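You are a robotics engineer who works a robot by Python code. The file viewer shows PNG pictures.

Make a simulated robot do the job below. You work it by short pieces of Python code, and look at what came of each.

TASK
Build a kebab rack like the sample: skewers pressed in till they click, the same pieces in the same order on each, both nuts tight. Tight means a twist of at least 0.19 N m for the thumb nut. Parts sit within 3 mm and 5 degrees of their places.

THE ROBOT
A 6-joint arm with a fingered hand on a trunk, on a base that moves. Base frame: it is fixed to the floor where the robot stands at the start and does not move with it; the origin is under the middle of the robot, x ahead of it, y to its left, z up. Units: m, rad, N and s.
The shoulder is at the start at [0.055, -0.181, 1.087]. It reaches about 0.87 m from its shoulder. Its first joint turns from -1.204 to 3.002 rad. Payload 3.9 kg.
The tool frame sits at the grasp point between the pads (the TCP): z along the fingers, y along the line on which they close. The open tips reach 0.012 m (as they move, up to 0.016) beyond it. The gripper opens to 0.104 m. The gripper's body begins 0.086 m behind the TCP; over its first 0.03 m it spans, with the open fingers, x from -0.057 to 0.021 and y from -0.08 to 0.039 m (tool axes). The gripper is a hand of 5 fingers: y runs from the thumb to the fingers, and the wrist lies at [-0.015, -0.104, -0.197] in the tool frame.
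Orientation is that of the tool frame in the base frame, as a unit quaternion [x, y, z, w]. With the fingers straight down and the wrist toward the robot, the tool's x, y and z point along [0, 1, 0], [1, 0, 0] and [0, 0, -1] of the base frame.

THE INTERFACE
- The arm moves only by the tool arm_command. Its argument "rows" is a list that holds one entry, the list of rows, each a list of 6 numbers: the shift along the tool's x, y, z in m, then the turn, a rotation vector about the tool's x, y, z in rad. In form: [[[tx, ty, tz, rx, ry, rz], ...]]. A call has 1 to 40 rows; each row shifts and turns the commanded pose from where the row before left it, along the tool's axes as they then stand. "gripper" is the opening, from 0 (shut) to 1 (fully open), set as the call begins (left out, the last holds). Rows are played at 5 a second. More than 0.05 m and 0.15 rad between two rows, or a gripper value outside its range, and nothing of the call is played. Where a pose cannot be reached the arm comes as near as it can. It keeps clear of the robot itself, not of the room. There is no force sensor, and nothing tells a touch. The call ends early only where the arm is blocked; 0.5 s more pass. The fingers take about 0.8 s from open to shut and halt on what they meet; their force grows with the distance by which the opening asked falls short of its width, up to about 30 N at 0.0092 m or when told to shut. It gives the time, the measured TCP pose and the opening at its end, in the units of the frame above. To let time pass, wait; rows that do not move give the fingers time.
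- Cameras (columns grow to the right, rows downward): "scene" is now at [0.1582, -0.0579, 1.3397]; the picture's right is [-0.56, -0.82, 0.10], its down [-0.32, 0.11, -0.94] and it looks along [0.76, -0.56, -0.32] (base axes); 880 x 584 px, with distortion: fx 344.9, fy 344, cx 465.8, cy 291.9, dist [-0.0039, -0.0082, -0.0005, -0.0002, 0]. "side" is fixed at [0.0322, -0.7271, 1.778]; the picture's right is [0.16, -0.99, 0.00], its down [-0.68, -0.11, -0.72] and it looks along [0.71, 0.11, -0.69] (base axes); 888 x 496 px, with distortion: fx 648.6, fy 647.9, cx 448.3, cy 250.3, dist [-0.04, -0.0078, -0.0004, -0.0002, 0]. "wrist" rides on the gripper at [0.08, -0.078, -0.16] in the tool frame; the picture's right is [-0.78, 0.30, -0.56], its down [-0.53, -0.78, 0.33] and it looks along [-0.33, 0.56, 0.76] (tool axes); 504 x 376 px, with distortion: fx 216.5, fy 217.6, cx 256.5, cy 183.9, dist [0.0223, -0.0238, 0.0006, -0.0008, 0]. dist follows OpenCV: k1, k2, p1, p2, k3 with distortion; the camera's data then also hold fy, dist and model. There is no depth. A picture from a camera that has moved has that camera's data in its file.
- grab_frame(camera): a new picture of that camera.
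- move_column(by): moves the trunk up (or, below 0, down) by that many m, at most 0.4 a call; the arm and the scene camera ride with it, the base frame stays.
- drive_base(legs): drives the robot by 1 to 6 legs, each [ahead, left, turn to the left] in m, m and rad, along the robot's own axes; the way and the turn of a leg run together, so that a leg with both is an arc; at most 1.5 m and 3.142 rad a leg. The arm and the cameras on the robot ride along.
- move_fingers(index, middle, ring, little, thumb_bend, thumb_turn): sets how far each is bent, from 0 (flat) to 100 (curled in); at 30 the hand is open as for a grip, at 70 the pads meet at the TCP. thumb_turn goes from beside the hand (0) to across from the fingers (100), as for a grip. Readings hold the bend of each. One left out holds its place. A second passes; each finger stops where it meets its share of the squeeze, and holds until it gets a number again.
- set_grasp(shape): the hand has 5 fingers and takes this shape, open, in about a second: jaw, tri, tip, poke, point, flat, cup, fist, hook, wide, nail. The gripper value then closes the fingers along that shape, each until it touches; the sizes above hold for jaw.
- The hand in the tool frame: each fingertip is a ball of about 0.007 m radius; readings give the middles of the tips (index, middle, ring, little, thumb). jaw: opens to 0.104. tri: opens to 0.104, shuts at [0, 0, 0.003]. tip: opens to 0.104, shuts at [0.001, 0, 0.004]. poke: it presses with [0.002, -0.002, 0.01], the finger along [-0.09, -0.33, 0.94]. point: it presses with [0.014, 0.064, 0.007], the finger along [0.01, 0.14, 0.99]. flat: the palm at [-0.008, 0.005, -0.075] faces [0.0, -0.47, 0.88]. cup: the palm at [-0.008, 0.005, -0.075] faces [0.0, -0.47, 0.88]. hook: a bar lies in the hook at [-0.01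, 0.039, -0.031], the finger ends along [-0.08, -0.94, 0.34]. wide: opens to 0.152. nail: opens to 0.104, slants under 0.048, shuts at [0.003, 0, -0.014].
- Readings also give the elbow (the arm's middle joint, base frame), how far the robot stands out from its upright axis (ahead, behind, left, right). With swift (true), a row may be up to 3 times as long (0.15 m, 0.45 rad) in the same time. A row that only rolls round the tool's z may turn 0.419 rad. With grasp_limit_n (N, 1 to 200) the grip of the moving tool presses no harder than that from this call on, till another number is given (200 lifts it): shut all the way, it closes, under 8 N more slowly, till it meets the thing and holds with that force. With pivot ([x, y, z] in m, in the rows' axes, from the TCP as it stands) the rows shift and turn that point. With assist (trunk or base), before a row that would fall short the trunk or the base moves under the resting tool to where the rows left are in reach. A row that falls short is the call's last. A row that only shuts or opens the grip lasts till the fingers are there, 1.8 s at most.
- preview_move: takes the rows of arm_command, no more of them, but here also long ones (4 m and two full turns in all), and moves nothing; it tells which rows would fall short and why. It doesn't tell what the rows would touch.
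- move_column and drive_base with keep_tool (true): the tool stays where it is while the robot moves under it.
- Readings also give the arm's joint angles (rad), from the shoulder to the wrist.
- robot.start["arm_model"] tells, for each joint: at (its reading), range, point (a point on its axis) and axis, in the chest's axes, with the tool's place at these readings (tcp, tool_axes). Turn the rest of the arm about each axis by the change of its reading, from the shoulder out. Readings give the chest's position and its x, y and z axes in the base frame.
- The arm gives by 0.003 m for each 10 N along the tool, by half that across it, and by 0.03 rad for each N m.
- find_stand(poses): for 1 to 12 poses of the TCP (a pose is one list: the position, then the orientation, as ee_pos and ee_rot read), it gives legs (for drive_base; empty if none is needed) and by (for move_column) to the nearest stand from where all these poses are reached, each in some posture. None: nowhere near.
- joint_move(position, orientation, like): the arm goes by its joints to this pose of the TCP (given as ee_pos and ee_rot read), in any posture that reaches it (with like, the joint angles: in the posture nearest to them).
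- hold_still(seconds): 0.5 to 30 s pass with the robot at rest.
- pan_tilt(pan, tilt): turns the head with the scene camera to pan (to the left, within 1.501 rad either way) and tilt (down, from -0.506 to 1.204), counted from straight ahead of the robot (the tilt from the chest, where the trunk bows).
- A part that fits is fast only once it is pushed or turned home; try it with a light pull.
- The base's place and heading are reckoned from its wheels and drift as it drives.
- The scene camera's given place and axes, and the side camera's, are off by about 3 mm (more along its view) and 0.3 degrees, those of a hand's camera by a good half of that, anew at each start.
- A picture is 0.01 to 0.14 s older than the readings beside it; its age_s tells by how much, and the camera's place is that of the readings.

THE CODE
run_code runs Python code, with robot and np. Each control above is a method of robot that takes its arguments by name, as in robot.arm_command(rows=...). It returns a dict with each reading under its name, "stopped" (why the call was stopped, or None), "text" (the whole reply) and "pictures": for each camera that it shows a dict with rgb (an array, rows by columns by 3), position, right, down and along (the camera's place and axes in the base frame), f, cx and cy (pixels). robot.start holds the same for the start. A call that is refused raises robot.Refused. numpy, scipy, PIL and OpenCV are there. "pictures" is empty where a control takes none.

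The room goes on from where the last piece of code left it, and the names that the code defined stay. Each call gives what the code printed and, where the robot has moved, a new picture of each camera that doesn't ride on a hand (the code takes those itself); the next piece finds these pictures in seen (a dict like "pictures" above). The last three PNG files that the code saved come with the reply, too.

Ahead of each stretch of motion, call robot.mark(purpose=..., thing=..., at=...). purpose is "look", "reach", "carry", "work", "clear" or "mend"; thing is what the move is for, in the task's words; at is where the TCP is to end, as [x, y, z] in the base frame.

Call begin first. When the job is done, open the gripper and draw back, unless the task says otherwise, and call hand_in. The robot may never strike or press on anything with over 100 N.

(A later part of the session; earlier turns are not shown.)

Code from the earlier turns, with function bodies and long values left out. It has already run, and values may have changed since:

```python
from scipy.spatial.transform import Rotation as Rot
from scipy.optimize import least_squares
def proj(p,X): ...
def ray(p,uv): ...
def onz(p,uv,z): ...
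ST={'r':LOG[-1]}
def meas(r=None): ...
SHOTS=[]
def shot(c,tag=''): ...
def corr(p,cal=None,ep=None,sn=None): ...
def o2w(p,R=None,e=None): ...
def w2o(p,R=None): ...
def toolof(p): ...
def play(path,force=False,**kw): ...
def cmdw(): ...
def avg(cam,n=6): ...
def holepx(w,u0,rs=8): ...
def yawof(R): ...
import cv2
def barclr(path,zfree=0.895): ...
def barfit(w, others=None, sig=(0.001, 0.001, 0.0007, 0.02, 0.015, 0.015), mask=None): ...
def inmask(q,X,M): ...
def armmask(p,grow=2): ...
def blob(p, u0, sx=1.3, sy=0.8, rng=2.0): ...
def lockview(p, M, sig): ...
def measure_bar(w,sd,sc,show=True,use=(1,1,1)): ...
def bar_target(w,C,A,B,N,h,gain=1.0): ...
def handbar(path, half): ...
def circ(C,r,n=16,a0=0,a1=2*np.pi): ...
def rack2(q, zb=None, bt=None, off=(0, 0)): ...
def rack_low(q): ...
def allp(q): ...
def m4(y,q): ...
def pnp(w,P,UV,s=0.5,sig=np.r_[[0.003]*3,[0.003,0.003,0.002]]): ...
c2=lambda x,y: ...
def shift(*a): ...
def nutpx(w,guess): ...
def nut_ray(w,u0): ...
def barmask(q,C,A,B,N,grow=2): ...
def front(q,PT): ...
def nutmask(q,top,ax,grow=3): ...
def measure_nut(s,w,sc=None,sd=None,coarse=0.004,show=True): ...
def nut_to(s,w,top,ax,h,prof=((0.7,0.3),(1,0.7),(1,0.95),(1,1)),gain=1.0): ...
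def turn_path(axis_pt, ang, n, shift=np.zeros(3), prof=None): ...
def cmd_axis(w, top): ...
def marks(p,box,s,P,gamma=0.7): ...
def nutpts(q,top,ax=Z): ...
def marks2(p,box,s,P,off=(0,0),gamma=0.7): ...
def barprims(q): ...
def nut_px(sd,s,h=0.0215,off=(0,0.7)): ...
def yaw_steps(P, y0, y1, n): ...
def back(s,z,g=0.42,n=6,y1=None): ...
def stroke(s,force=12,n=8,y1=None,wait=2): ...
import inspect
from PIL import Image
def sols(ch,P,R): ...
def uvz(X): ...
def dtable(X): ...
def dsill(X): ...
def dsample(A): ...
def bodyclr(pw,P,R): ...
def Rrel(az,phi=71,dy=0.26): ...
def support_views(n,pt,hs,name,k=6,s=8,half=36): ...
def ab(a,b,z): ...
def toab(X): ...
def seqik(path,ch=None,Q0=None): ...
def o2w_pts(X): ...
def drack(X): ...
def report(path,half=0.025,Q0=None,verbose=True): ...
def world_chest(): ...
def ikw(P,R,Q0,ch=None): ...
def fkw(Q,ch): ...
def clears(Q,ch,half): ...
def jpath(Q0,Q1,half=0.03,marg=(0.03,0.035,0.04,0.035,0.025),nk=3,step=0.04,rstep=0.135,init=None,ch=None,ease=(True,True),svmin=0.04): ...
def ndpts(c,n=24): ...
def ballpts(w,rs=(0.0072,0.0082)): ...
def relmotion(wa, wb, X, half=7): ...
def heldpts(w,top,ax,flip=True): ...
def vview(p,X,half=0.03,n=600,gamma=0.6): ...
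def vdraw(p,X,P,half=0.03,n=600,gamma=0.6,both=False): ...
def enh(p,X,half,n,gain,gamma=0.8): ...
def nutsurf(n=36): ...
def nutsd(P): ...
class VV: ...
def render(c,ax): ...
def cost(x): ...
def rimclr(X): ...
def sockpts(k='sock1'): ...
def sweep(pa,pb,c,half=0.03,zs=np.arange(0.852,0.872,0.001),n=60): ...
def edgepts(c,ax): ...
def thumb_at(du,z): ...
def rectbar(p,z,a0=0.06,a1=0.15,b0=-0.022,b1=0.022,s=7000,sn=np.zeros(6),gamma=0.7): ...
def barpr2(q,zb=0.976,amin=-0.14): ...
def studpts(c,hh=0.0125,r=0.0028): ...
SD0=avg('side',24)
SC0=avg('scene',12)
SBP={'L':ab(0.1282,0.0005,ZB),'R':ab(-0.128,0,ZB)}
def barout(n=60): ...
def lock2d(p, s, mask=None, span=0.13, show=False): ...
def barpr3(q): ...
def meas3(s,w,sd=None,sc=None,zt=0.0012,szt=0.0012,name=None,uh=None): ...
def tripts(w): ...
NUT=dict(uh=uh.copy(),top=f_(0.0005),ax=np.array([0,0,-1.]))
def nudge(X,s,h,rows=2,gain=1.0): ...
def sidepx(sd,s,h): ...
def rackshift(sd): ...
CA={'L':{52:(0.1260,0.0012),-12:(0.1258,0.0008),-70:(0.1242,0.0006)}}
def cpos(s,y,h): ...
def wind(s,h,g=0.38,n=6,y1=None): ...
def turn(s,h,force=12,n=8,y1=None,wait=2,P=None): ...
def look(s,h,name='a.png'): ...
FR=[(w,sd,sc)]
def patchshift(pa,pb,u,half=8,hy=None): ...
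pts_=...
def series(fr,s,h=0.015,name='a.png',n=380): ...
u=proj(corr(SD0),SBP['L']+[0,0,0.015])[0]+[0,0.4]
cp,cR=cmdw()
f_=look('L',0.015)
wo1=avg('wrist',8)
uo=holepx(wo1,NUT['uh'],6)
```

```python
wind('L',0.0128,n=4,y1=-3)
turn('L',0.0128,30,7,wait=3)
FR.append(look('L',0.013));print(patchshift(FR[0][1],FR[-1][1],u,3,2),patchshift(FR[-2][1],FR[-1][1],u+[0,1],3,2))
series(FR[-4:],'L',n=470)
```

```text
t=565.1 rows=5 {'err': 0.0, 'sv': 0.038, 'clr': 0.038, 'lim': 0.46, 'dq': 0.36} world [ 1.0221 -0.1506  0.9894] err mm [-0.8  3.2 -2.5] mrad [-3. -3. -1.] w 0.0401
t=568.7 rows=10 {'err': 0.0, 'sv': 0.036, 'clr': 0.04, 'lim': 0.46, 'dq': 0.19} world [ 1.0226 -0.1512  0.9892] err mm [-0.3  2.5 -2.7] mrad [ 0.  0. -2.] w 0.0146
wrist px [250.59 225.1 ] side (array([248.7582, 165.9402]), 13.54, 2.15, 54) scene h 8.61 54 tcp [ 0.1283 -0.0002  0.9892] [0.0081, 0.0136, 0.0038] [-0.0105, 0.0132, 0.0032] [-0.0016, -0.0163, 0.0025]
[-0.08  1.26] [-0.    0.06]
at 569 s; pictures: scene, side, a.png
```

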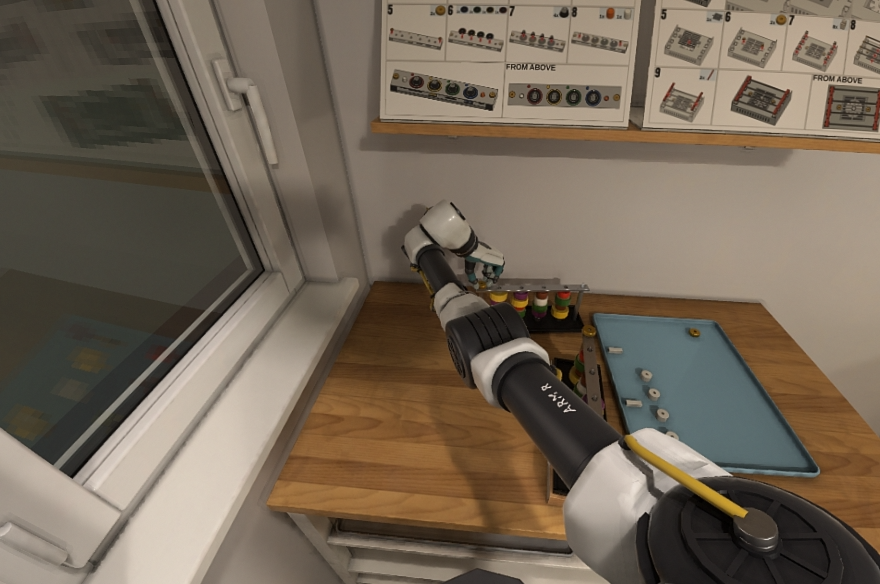

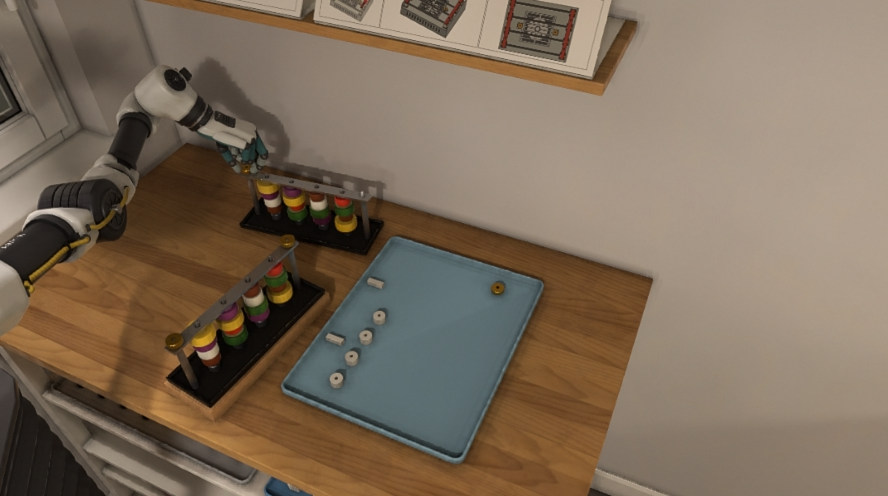

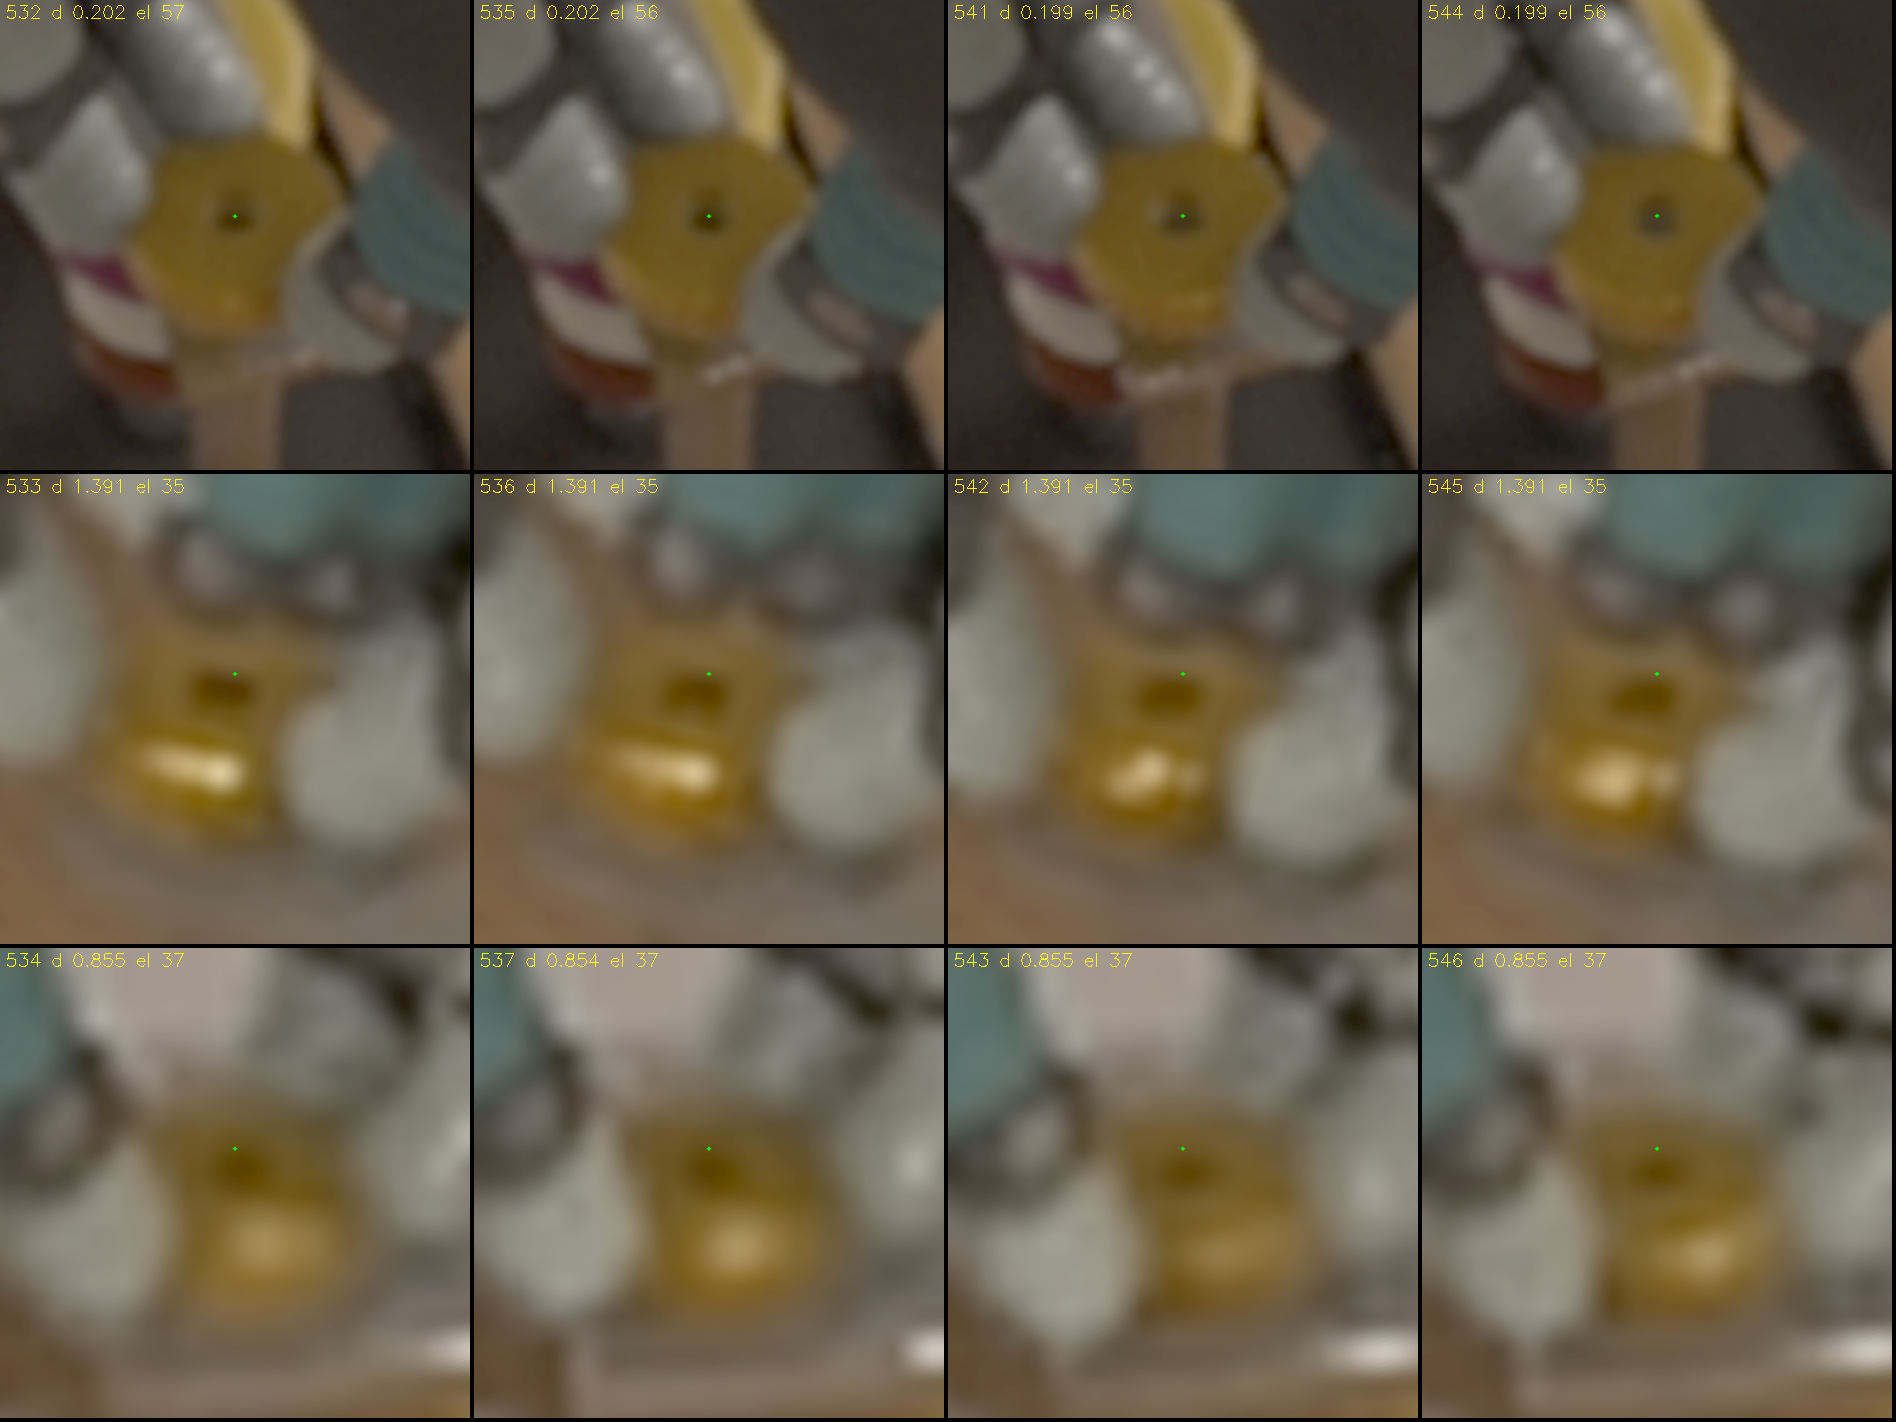

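```python
WREF=SHOTS[511]
TIP0=np.array([[0.009,0.0185,-0.002],[-0.009,0.0195,-0.004],[0.0,-0.022,-0.006]])
def bendgauge(w,ref=None):
    ref=ref or WREF;q=corr(ref);tp,tR=toolof(ref);o=[]
    for t_,hf in zip(TIP0,(6,5,8)):
        X=tp+tR@t_;u_=proj(q,X)[0];J=np.c_[proj(q,X+tR[:,0]*1e-3)[0]-u_,proj(q,X+tR[:,1]*1e-3)[0]-u_];o.append(np.linalg.solve(J,patchshift(ref,w,u_,hf)))
    o=np.array(o);return o.round(1).tolist(),'twist mm',round(float(o[:2,0].mean()-o[2,0]),2)
def yawlag(w,ref=None):
    ref=ref or WREF;X=np.array([ab(a_,b_,z) for a_,b_,z in((0.141,0.045,0.868),(0.141,-0.045,0.868),(0.0,0.045,0.868),(-0.141,0.045,0.868),(0.084,0.01,0.95),(0.028,0.012,0.95),(-0.128,0,0.98))])
    uv=proj(corr(ref),X);return uv.round(0)
for f_ in FR: print(f_[0]['i'],bendgauge(f_[0]),round(yawof(o2w(*meas(f_[0]['read']))[1]),2))
Image.fromarray(marks(FR[-1][0],(0,0,504,376),3,toolof(FR[-1][0])[0]+TIP0@toolof(FR[-1][0])[1].T,0.6)).save('w.png')
```

```text
511 ([[-0.0, -0.0], [-0.0, -0.0], [-0.0, -0.0]], 'twist mm', 0.0) -70.24
517 ([[-0.6, -1.0], [0.7, -0.3], [-0.6, -0.7]], 'twist mm', 0.65) -70.13
520 ([[-0.8, 0.2], [0.3, -0.8], [-0.8, 0.4]], 'twist mm', 0.56) -70.24
523 ([[-0.8, -0.4], [0.9, -0.2], [0.0, -0.1]], 'twist mm', 0.0) -70.13
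529 ([[-1.1, -0.6], [-0.2, -0.9], [-1.3, -0.1]], 'twist mm', 0.65) -69.9
532 ([[0.3, -3.2], [0.9, -2.2], [-1.6, -1.3]], 'twist mm', 2.22) -70.13
535 ([[-0.9, -2.4], [1.0, -1.0], [-0.8, -0.1]], 'twist mm', 0.84) -70.13
541 ([[-0.3, -1.2], [2.7, -2.3], [-2.3, 1.1]], 'twist mm', 3.48) -70.13
544 ([[-0.7, -1.4], [-0.2, -1.6], [-1.4, 1.5]], 'twist mm', 0.94) -70.13
at 569 s; pictures: w.png
```

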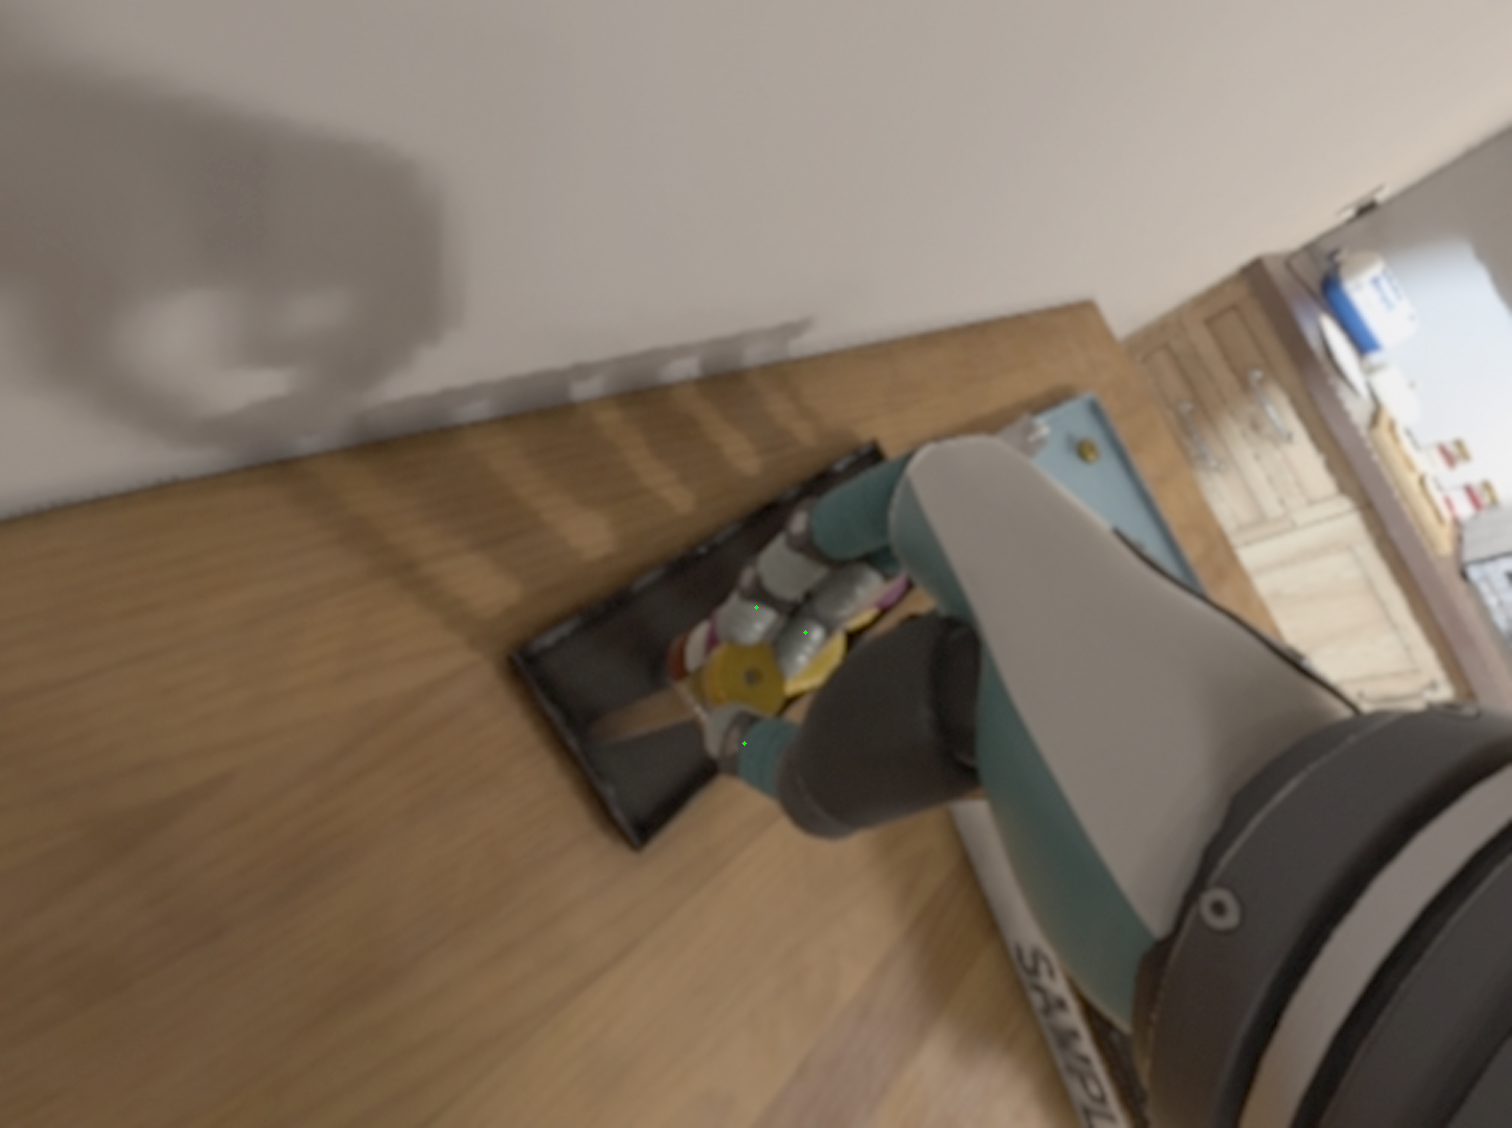

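```python
def handpose(w,ref=None):
    ref=ref or WREF;q=corr(ref,sn=np.zeros(6));pxs=[(452,100),(420,132),(395,135),(484,152),(440,185),(490,165),(485,205),(470,225),(362,150),(362,134),(364,101),(171,219),(213,281),(291,149),(230,183),(190,245),(345,320),(358,355)]
    X=[];D=[]
    for i,u_ in enumerate(pxs):
        o,d=ray(q,u_);X.append(o+d*2.5 if i<8 else onz(q,u_,0.868 if i<16 else 0.88));D.append(patchshift(ref,w,u_,6))
    X=np.array(X);ub=np.array(pxs)+np.array(D);tp,tR=toolof(ref);u0_=proj(q,X);ub=ub+u0_-np.array(pxs)
    f=lambda x:((proj(q,(X-tp-x[:3])@Rot.from_rotvec(x[3:]).as_matrix()+tp)-ub)/0.1).ravel()
    r=least_squares(f,np.zeros(6),loss='soft_l1',x_scale=1e-3);return (r.x*1e3).round(1),round(float(np.median(np.abs(r.fun))*0.1),2)
for f_ in FR: print(f_[0]['i'],*handpose(f_[0]))
```

```text
Traceback (most recent call last):
  File "code327", line 9, in <module>
    for f_ in FR: print(f_[0]['i'],*handpose(f_[0]))
                                    ~~~~~~~~^^^^^^^
  File "code327", line 5, in handpose
    o,d=ray(q,u_);X.append(o+d*2.5 if i<8 else onz(q,u_,0.868 if i<16 else 0.88));D.append(patchshift(ref,w,u_,6))
                                                                                           ~~~~~~~~~~^^^^^^^^^^^^
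  File "code320", line 6, in patchshift
    return least_squares(f,[0,0,1.],loss='soft_l1',f_scale=0.02).x[:2].round(2)
           ~~~~~~~~~~~~~^^^^^^^^^^^^^^^^^^^^^^^^^^^^^^^^^^^^^^^^
  File "code320", line 5, in <lambda>
    f=lambda d:np.concatenate([(map_coordinates(B[...,c],[yy+d[1],xx+d[0]],order=3)*d[2]-A[8:-8,8:-8,c]).ravel() for c in range(3)])
                                ~~~~~~~~~~~~~~~~~~~~~~~~~~~~~~~~~~~~~~~~~~~~~~~~~~~~~~~~^~~~~~~~~~~~~~~
ValueError: operands could not be broadcast together with shapes (13,13) (13,12)
at 569 s; pictures: none, as the robot has not moved
```

```python
exec(inspect.getsource(handpose).replace('(490,165)','(486,168)'),globals())
for f_ in FR: print(f_[0]['i'],*handpose(f_[0]))
print(526,*handpose(SHOTS[526]))
```

```text
511 [0. 0. 0. 0. 0. 0.] 0.0
517 [ 0.9 -0.5  0.1 -2.6 -0.9  2. ] 0.08
520 [ 0.1 -0.3 -0.4 -0.1  1.4 -1.9] 0.09
523 [ 0.2 -0.1 -0.4 -3.  -1.5  0.1] 0.08
529 [ 0.7 -0.   0.4  0.7  2.7  2.6] 0.1
532 [ 0.3 -1.   0.5 -5.4 -3.2  1.3] 0.08
535 [ 0.9  0.3  0.4 -2.8 -0.4  0.8] 0.09
541 [ 0.4 -0.6 -0.9 -3.6  4.8 -0.7] 0.13
544 [ 0.6  0.1 -1.2 -1.7  3.2 -0.8] 0.15
526 [ 0.6  0.2  2.  -2.7  4.7 -2.6] 0.18
at 569 s; pictures: none, as the robot has not moved
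```

```python
def cyc(s,h,force,y1,n=9,nb=7):
    wind(s,h,n=nb,y1=y1);turn(s,h,force,n,wait=3)
    FR.append(look(s,0.013));w=FR[-1][0]
    print('   sunk px',patchshift(FR[0][1],FR[-1][1],u,3,2),'step',patchshift(FR[-2][1],FR[-1][1],u+[0,1],3,2),bendgauge(w),*handpose(w))
cyc('L',0.0130,30,45)
series(FR[-4:],'L',n=470)
```

```text
t=571.7 rows=8 {'err': 0.0, 'sv': 0.036, 'clr': 0.038, 'lim': 0.46, 'dq': 0.34} world [ 1.0227 -0.1528  0.9908] err mm [-0.1  1.1 -1.3] mrad [-3. -3.  5.] w 0.0405
t=575.4 rows=12 {'err': 0.0, 'sv': 0.036, 'clr': 0.035, 'lim': 0.46, 'dq': 0.26} world [ 1.0203 -0.1527  0.9892] err mm [-2.6  1.  -2.9] mrad [-2.  2. -6.] w 0.0152
wrist px [254.14 217.13] side (array([248.5111, 165.3251]), 15.15, 2.07, 54) scene h 8.93 44 tcp [ 0.1264 -0.0022  0.9892] [0.005, 0.0155, 0.0044] [-0.012, 0.0091, 0.0015] [0.0035, -0.0157, 0.0021]
   sunk px [0.11 0.16] step [-0.39 -1.29] ([[-4.1, 0.3], [0.5, 1.4], [0.9, -0.3]], 'twist mm', -2.63) [-0.9  1.  -0.2 -4.   2.6 -0.6] 0.16
at 576 s; pictures: scene, side, a.png
```

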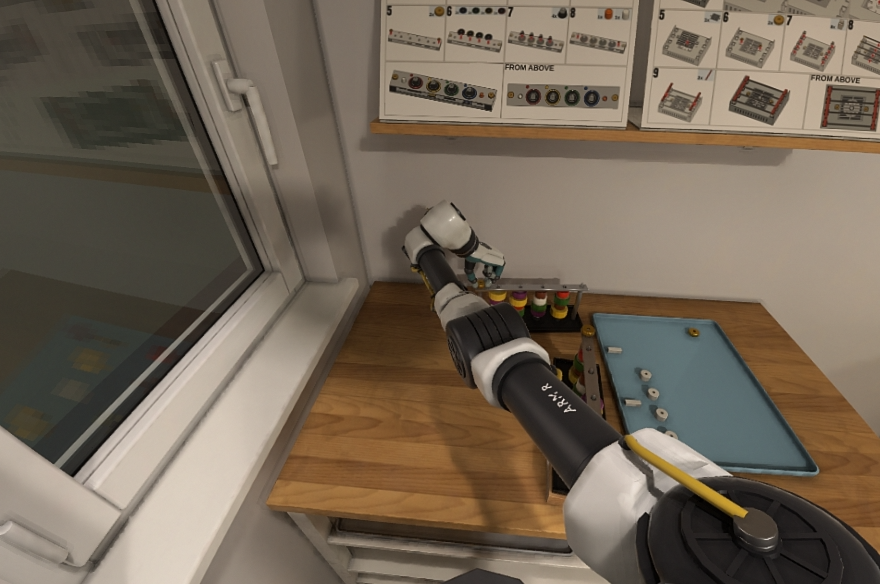

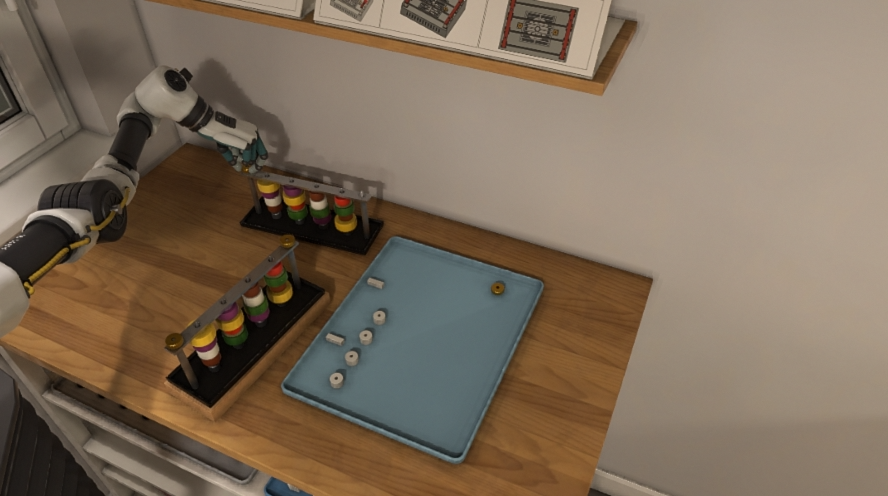

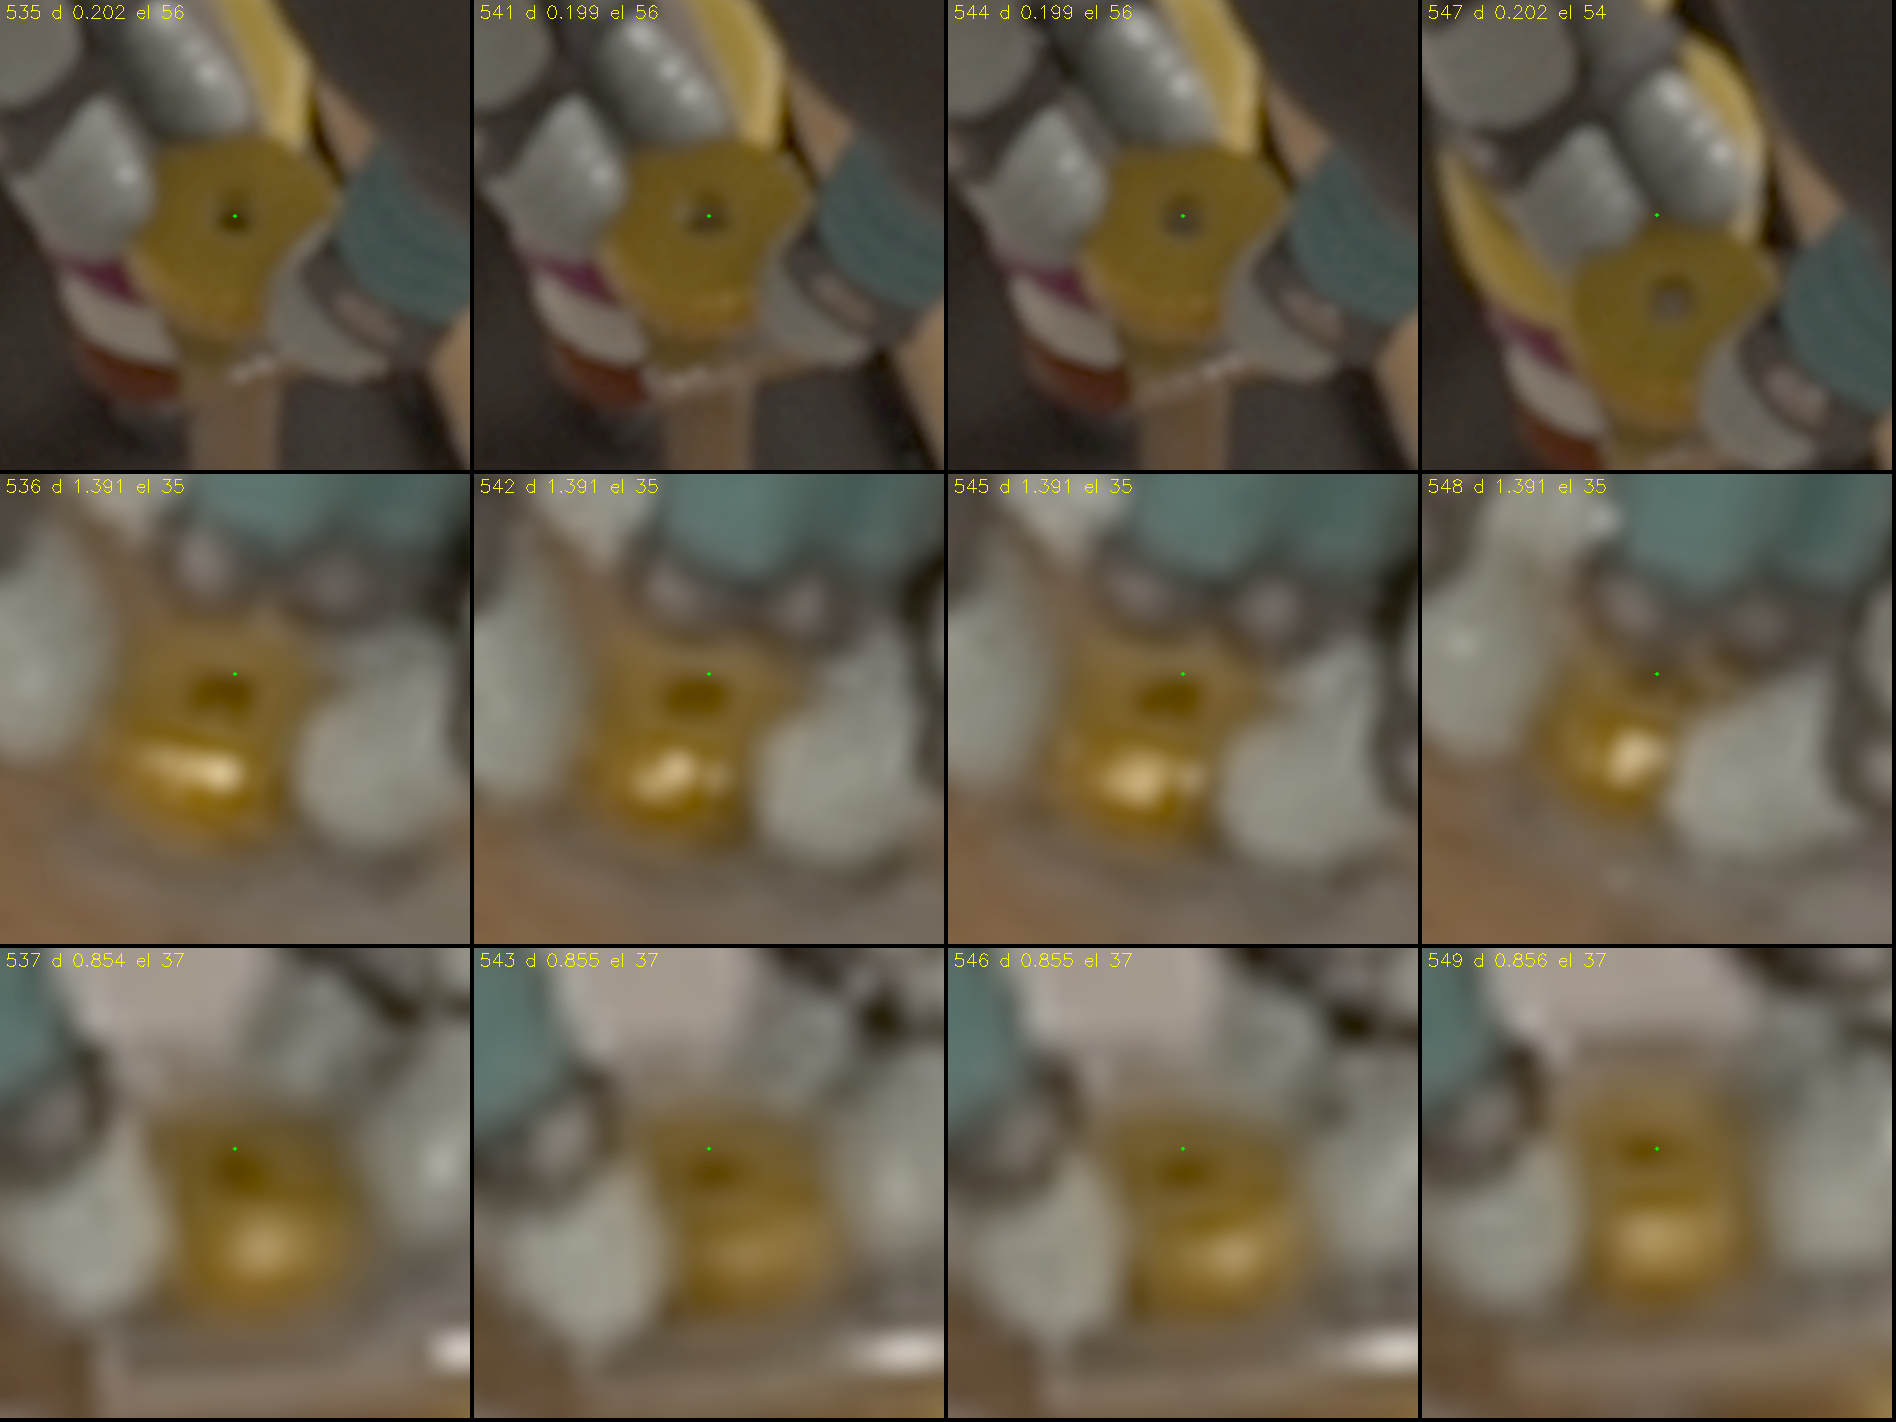

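```python
import inspect
print(pts_)
sd=avg('side',10);sc=avg('scene',8);w=avg('wrist',5)
for X in (pts_.values() if isinstance(pts_,dict) else pts_):
    u_=proj(corr(SD0),X)[0]
    print(np.round(toab(X),3),u_.round(1),patchshift(SD0,sd,u_),patchshift(SD0,SHOTS[545],u_) if 545 in SHOTS else None)
print(type(SHOTS), len(SHOTS))
from PIL import Image
def crop(p,c,hw,hh,k):
    x,y=int(c[0]),int(c[1]);im=p['rgbf'][max(0,y-hh):y+hh,max(0,x-hw):x+hw]
    return cv2.resize(np.clip(im,0,255).astype(np.uint8),None,fx=k,fy=k,interpolation=cv2.INTER_CUBIC)
c=proj(corr(SD0),ab(0,0,0.93))[0]
Image.fromarray(np.vstack([crop(SD0,c,110,60,6),crop(sd,c,110,60,6)])).save('a.png')
c=proj(corr(sc),ab(0,0,0.93))[0]
Image.fromarray(np.vstack([crop(SC0,proj(corr(SC0),ab(0,0,0.93))[0],90,50,7),crop(sc,c,90,50,7)])).save('b.png')
Image.fromarray(cv2.resize(np.clip(w['rgbf'],0,255).astype(np.uint8),None,fx=2.5,fy=2.5,interpolation=cv2.INTER_CUBIC)).save('c.png')
```

```text
{'post R': array([ 0.9819, -0.4042,  0.95  ]), 'stack4': array([ 0.9889, -0.3608,  0.92  ]), 'stack2': array([ 1.0068, -0.2502,  0.92  ]), 'stack1': array([ 1.0157, -0.1949,  0.92  ]), 'post L': array([ 1.0227, -0.1515,  0.945 ]), 'baseL': array([ 0.9804, -0.1315,  0.868 ]), 'baseR': array([ 0.9354, -0.4099,  0.868 ]), 'nutB': array([ 0.8703, -0.6851,  0.878 ]), 'cup4': array([ 0.7678, -0.4799,  0.8793])}
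[-0.128  0.     0.95 ] [363.7 205.7] [-0.33 -0.1 ] None
[-0.084  0.     0.92 ] [345.1 212.7] [-0.36 -0.24] None
[0.028 0.    0.92 ] [295.8 202. ] [-0.26 -0.39] None
[ 0.084 -0.     0.92 ] [272.  196.8] [-0.17 -0.49] None
[0.128 0.    0.945] [251.1 183.4] [0.16 0.08] None
[ 0.141 -0.045  0.868] [242.5 223.4] [-0.14 -0.62] None
[-0.141 -0.045  0.868] [364.5 251.7] [-0.41 -0.16] None
[-0.423 -0.065  0.878] [497.3 286.9] [-0. -0.] None
[-0.237 -0.199  0.879] [378.8 314.9] [-0.    0.01] None
<class 'list'> 553
at 576 s; pictures: a.png, b.png, c.png
```

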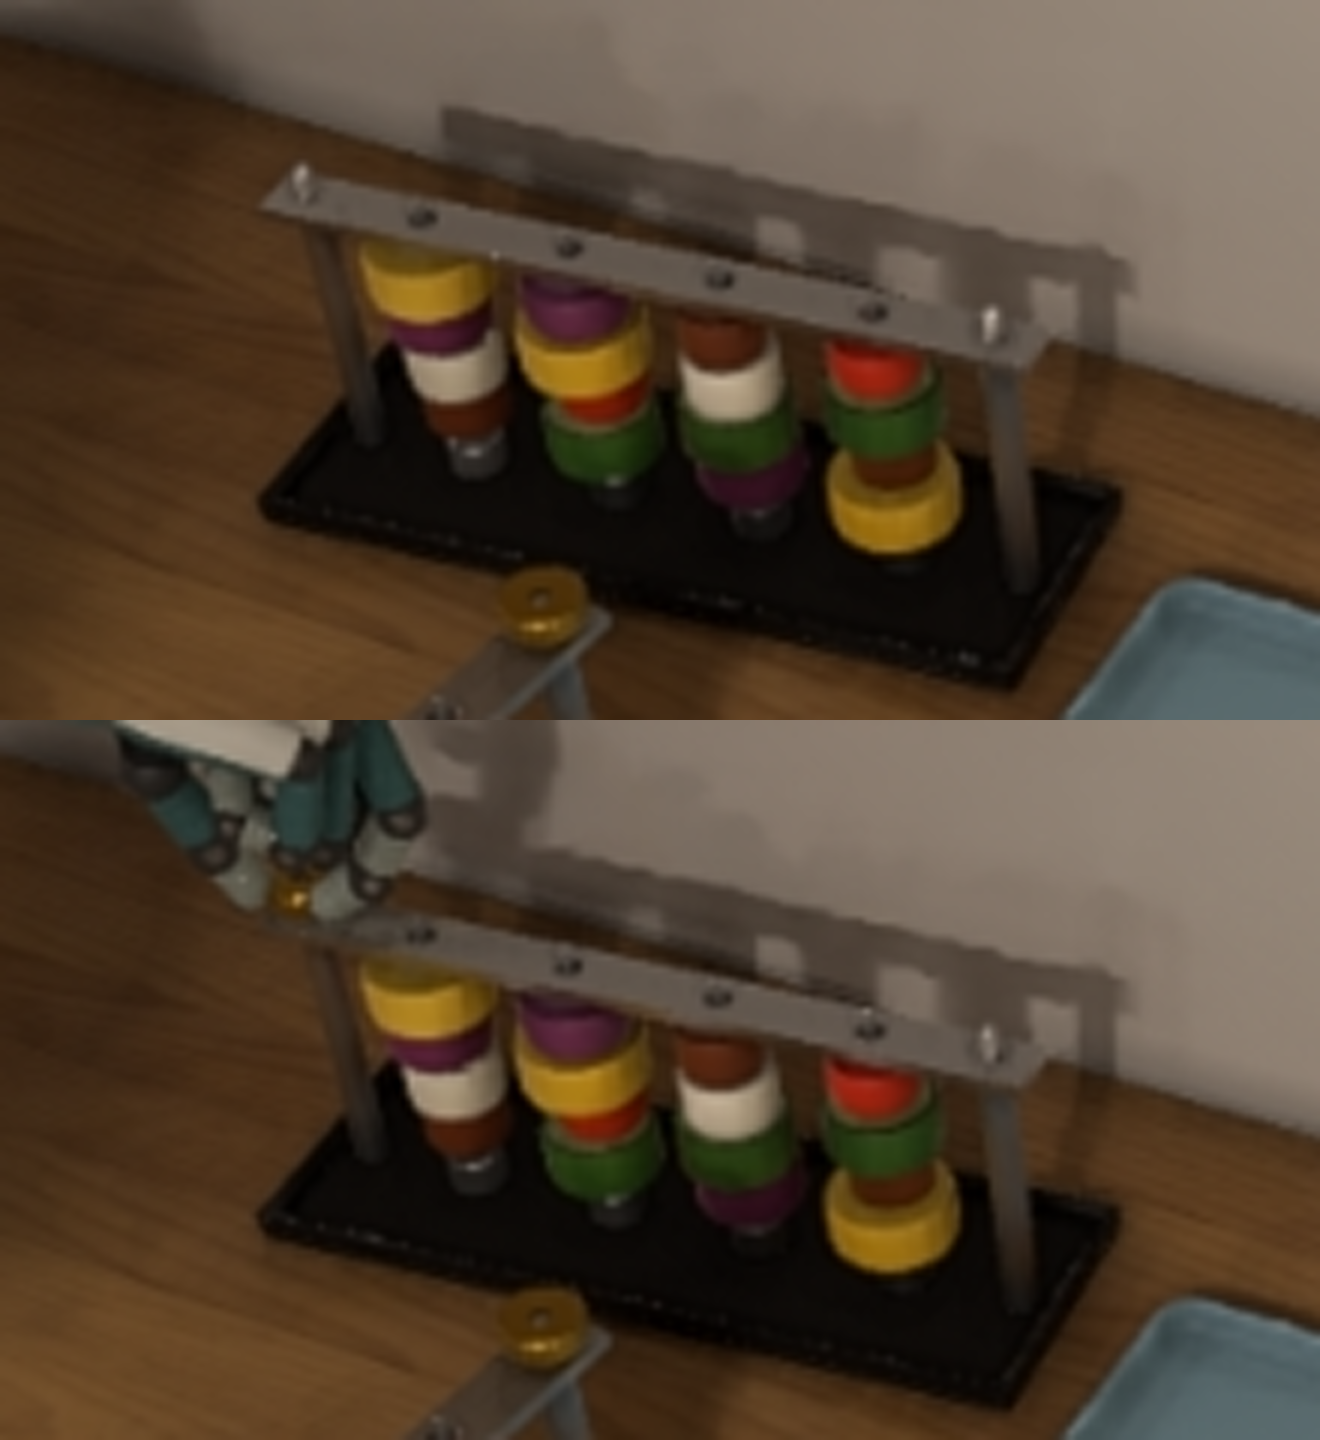

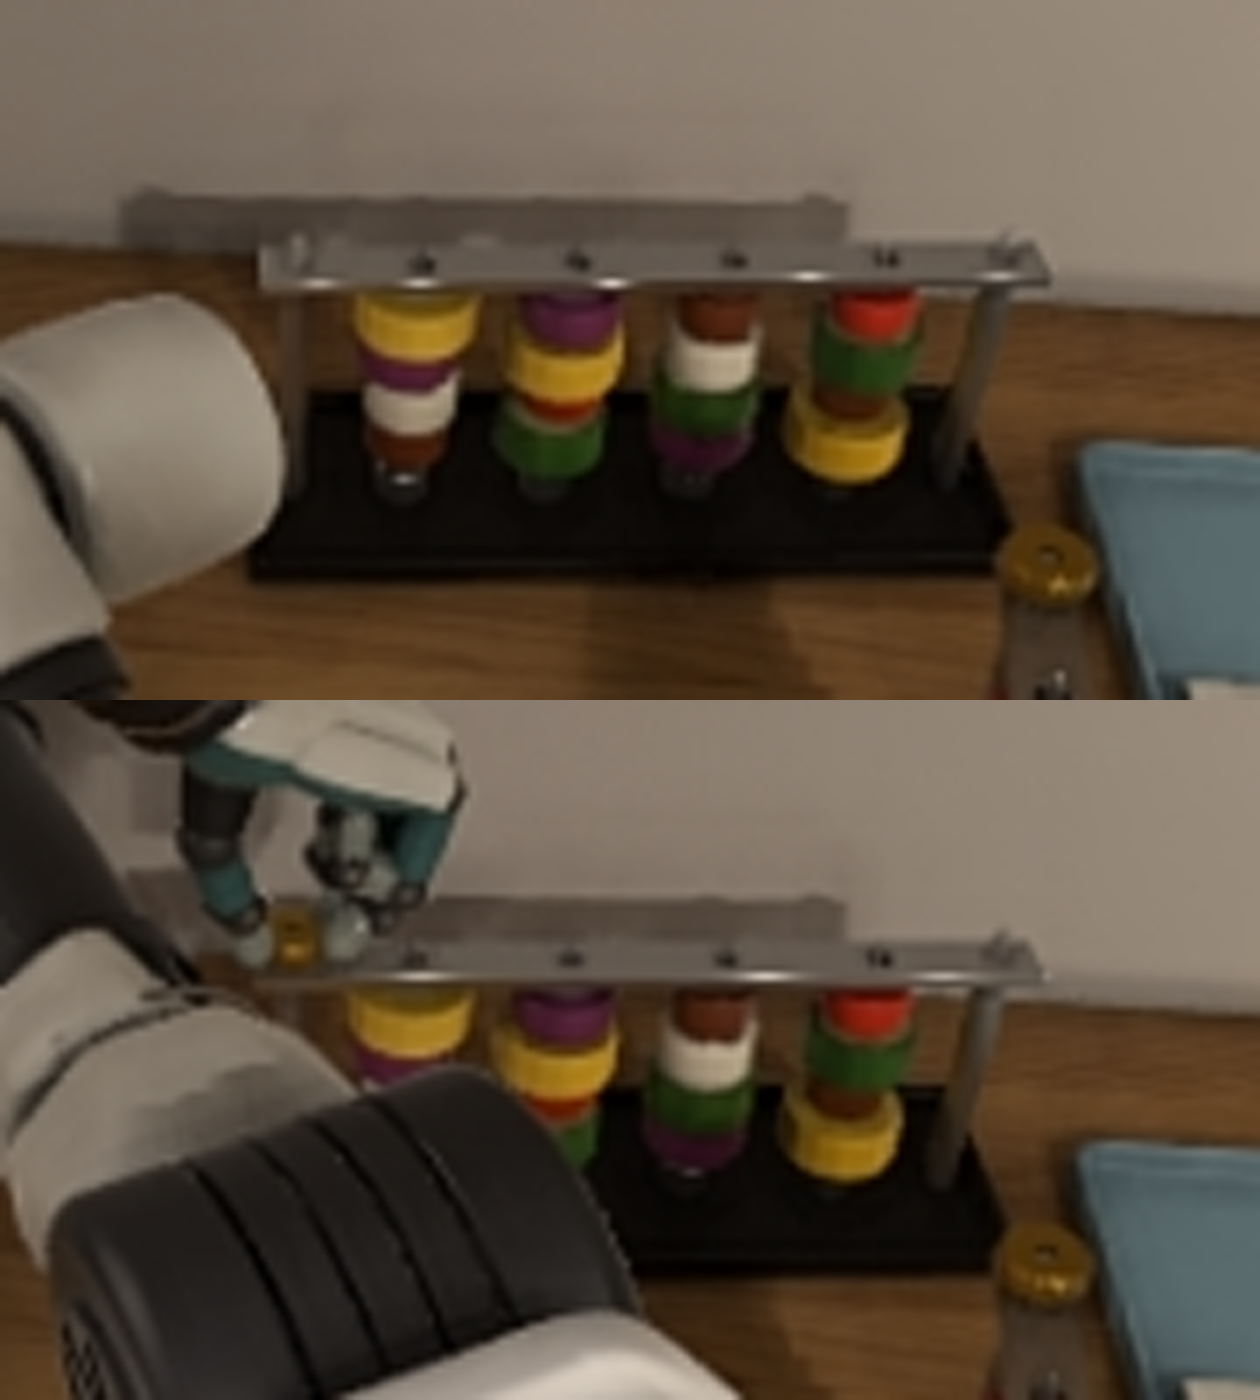

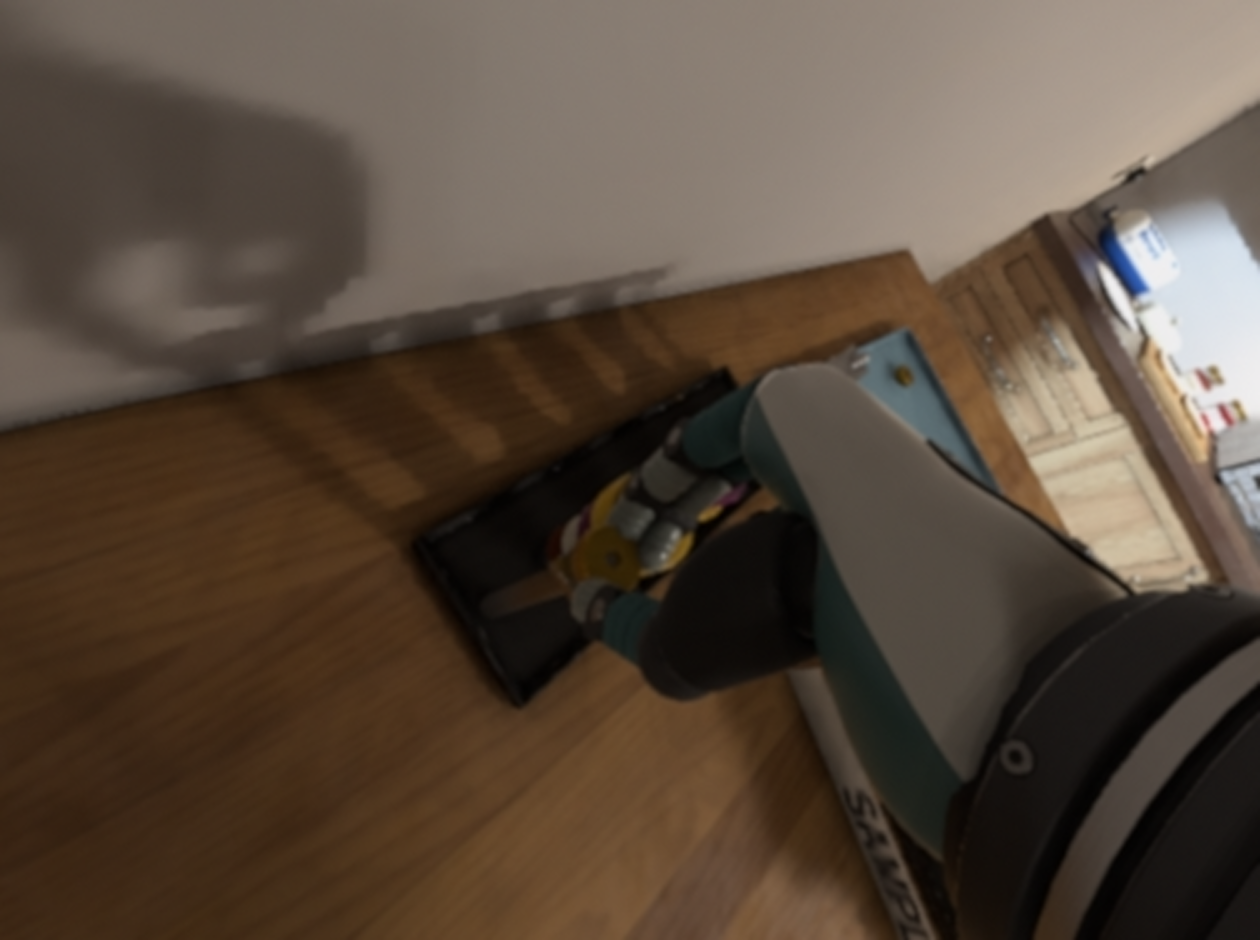

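```python
print(len(FR))
for f_ in FR[-6:]:
    w_=f_[0];r=w_['read']
    print(holepx(w_,NUT['uh'],9).round(1),toab(o2w(np.array(r['ee_pos']))).round(4),r['fingertips'][0],r['fingertips'][1],r['fingertips'][4],r.get('gripper'),[k for k in r.keys()] if f_ is FR[-1] else '')
ims=[]
for f_ in FR[-5:]:
    ims.append(crop(f_[0],(250,222),32,32,6))
ims2=[]
for f_ in FR[-5:]:
    c=proj(corr(f_[1]),SBP['L']+[0,0,0.01])[0];ims2.append(crop(f_[1],c,16,16,12))
ims3=[]
for f_ in FR[-5:]:
    c=proj(corr(f_[2]),SBP['L']+[0,0,0.01])[0];ims3.append(crop(f_[2],c,16,16,12))
I=np.vstack([np.hstack(ims),np.hstack(ims2),np.hstack(ims3)])
Image.fromarray((255*(I/255.)**0.65).astype(np.uint8)).save('a.png')
```

```text
10
[257.4 215.2] [0.1277 0.0009 0.9919] [0.0082, 0.015, 0.0039] [-0.0093, 0.0148, 0.0045] [-0.001, -0.0169, 0.0032] None 
[248.1 227.1] [0.126  0.0017 0.9923] [0.01, 0.0131, 0.0048] [-0.0086, 0.0138, 0.0041] [-0.0008, -0.0177, 0.0033] None 
[249.5 227. ] [0.1284 0.0003 0.9921] [0.0088, 0.0134, 0.0043] [-0.0101, 0.0163, 0.0045] [0.0003, -0.0172, 0.0022] None 
[249.5 226. ] [ 0.1273 -0.0007  0.9901] [0.0095, 0.0131, 0.0036] [-0.0061, 0.014, 0.0035] [-0.0023, -0.017, 0.0029] None 
[258.7 215.5] [ 0.1283 -0.0002  0.9892] [0.0081, 0.0136, 0.0038] [-0.0105, 0.0132, 0.0032] [-0.0016, -0.0163, 0.0025] None 
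[258.1 233. ] [ 0.1264 -0.0022  0.9892] [0.005, 0.0155, 0.0044] [-0.012, 0.0091, 0.0015] [0.0035, -0.0157, 0.0021] None ['stopped', 'time_s', 'ee_pos', 'ee_rot', 'gripper_width', 'shape', 'bend', 'fingertips', 'joint angles', 'elbow', "joints allow a turn about the tool's z of", 'trunk travel left (down, up)', 'robot x, y, heading', 'stands out', 'chest position', 'chest axes', 'head pan, tilt']
at 576 s; pictures: a.png
```

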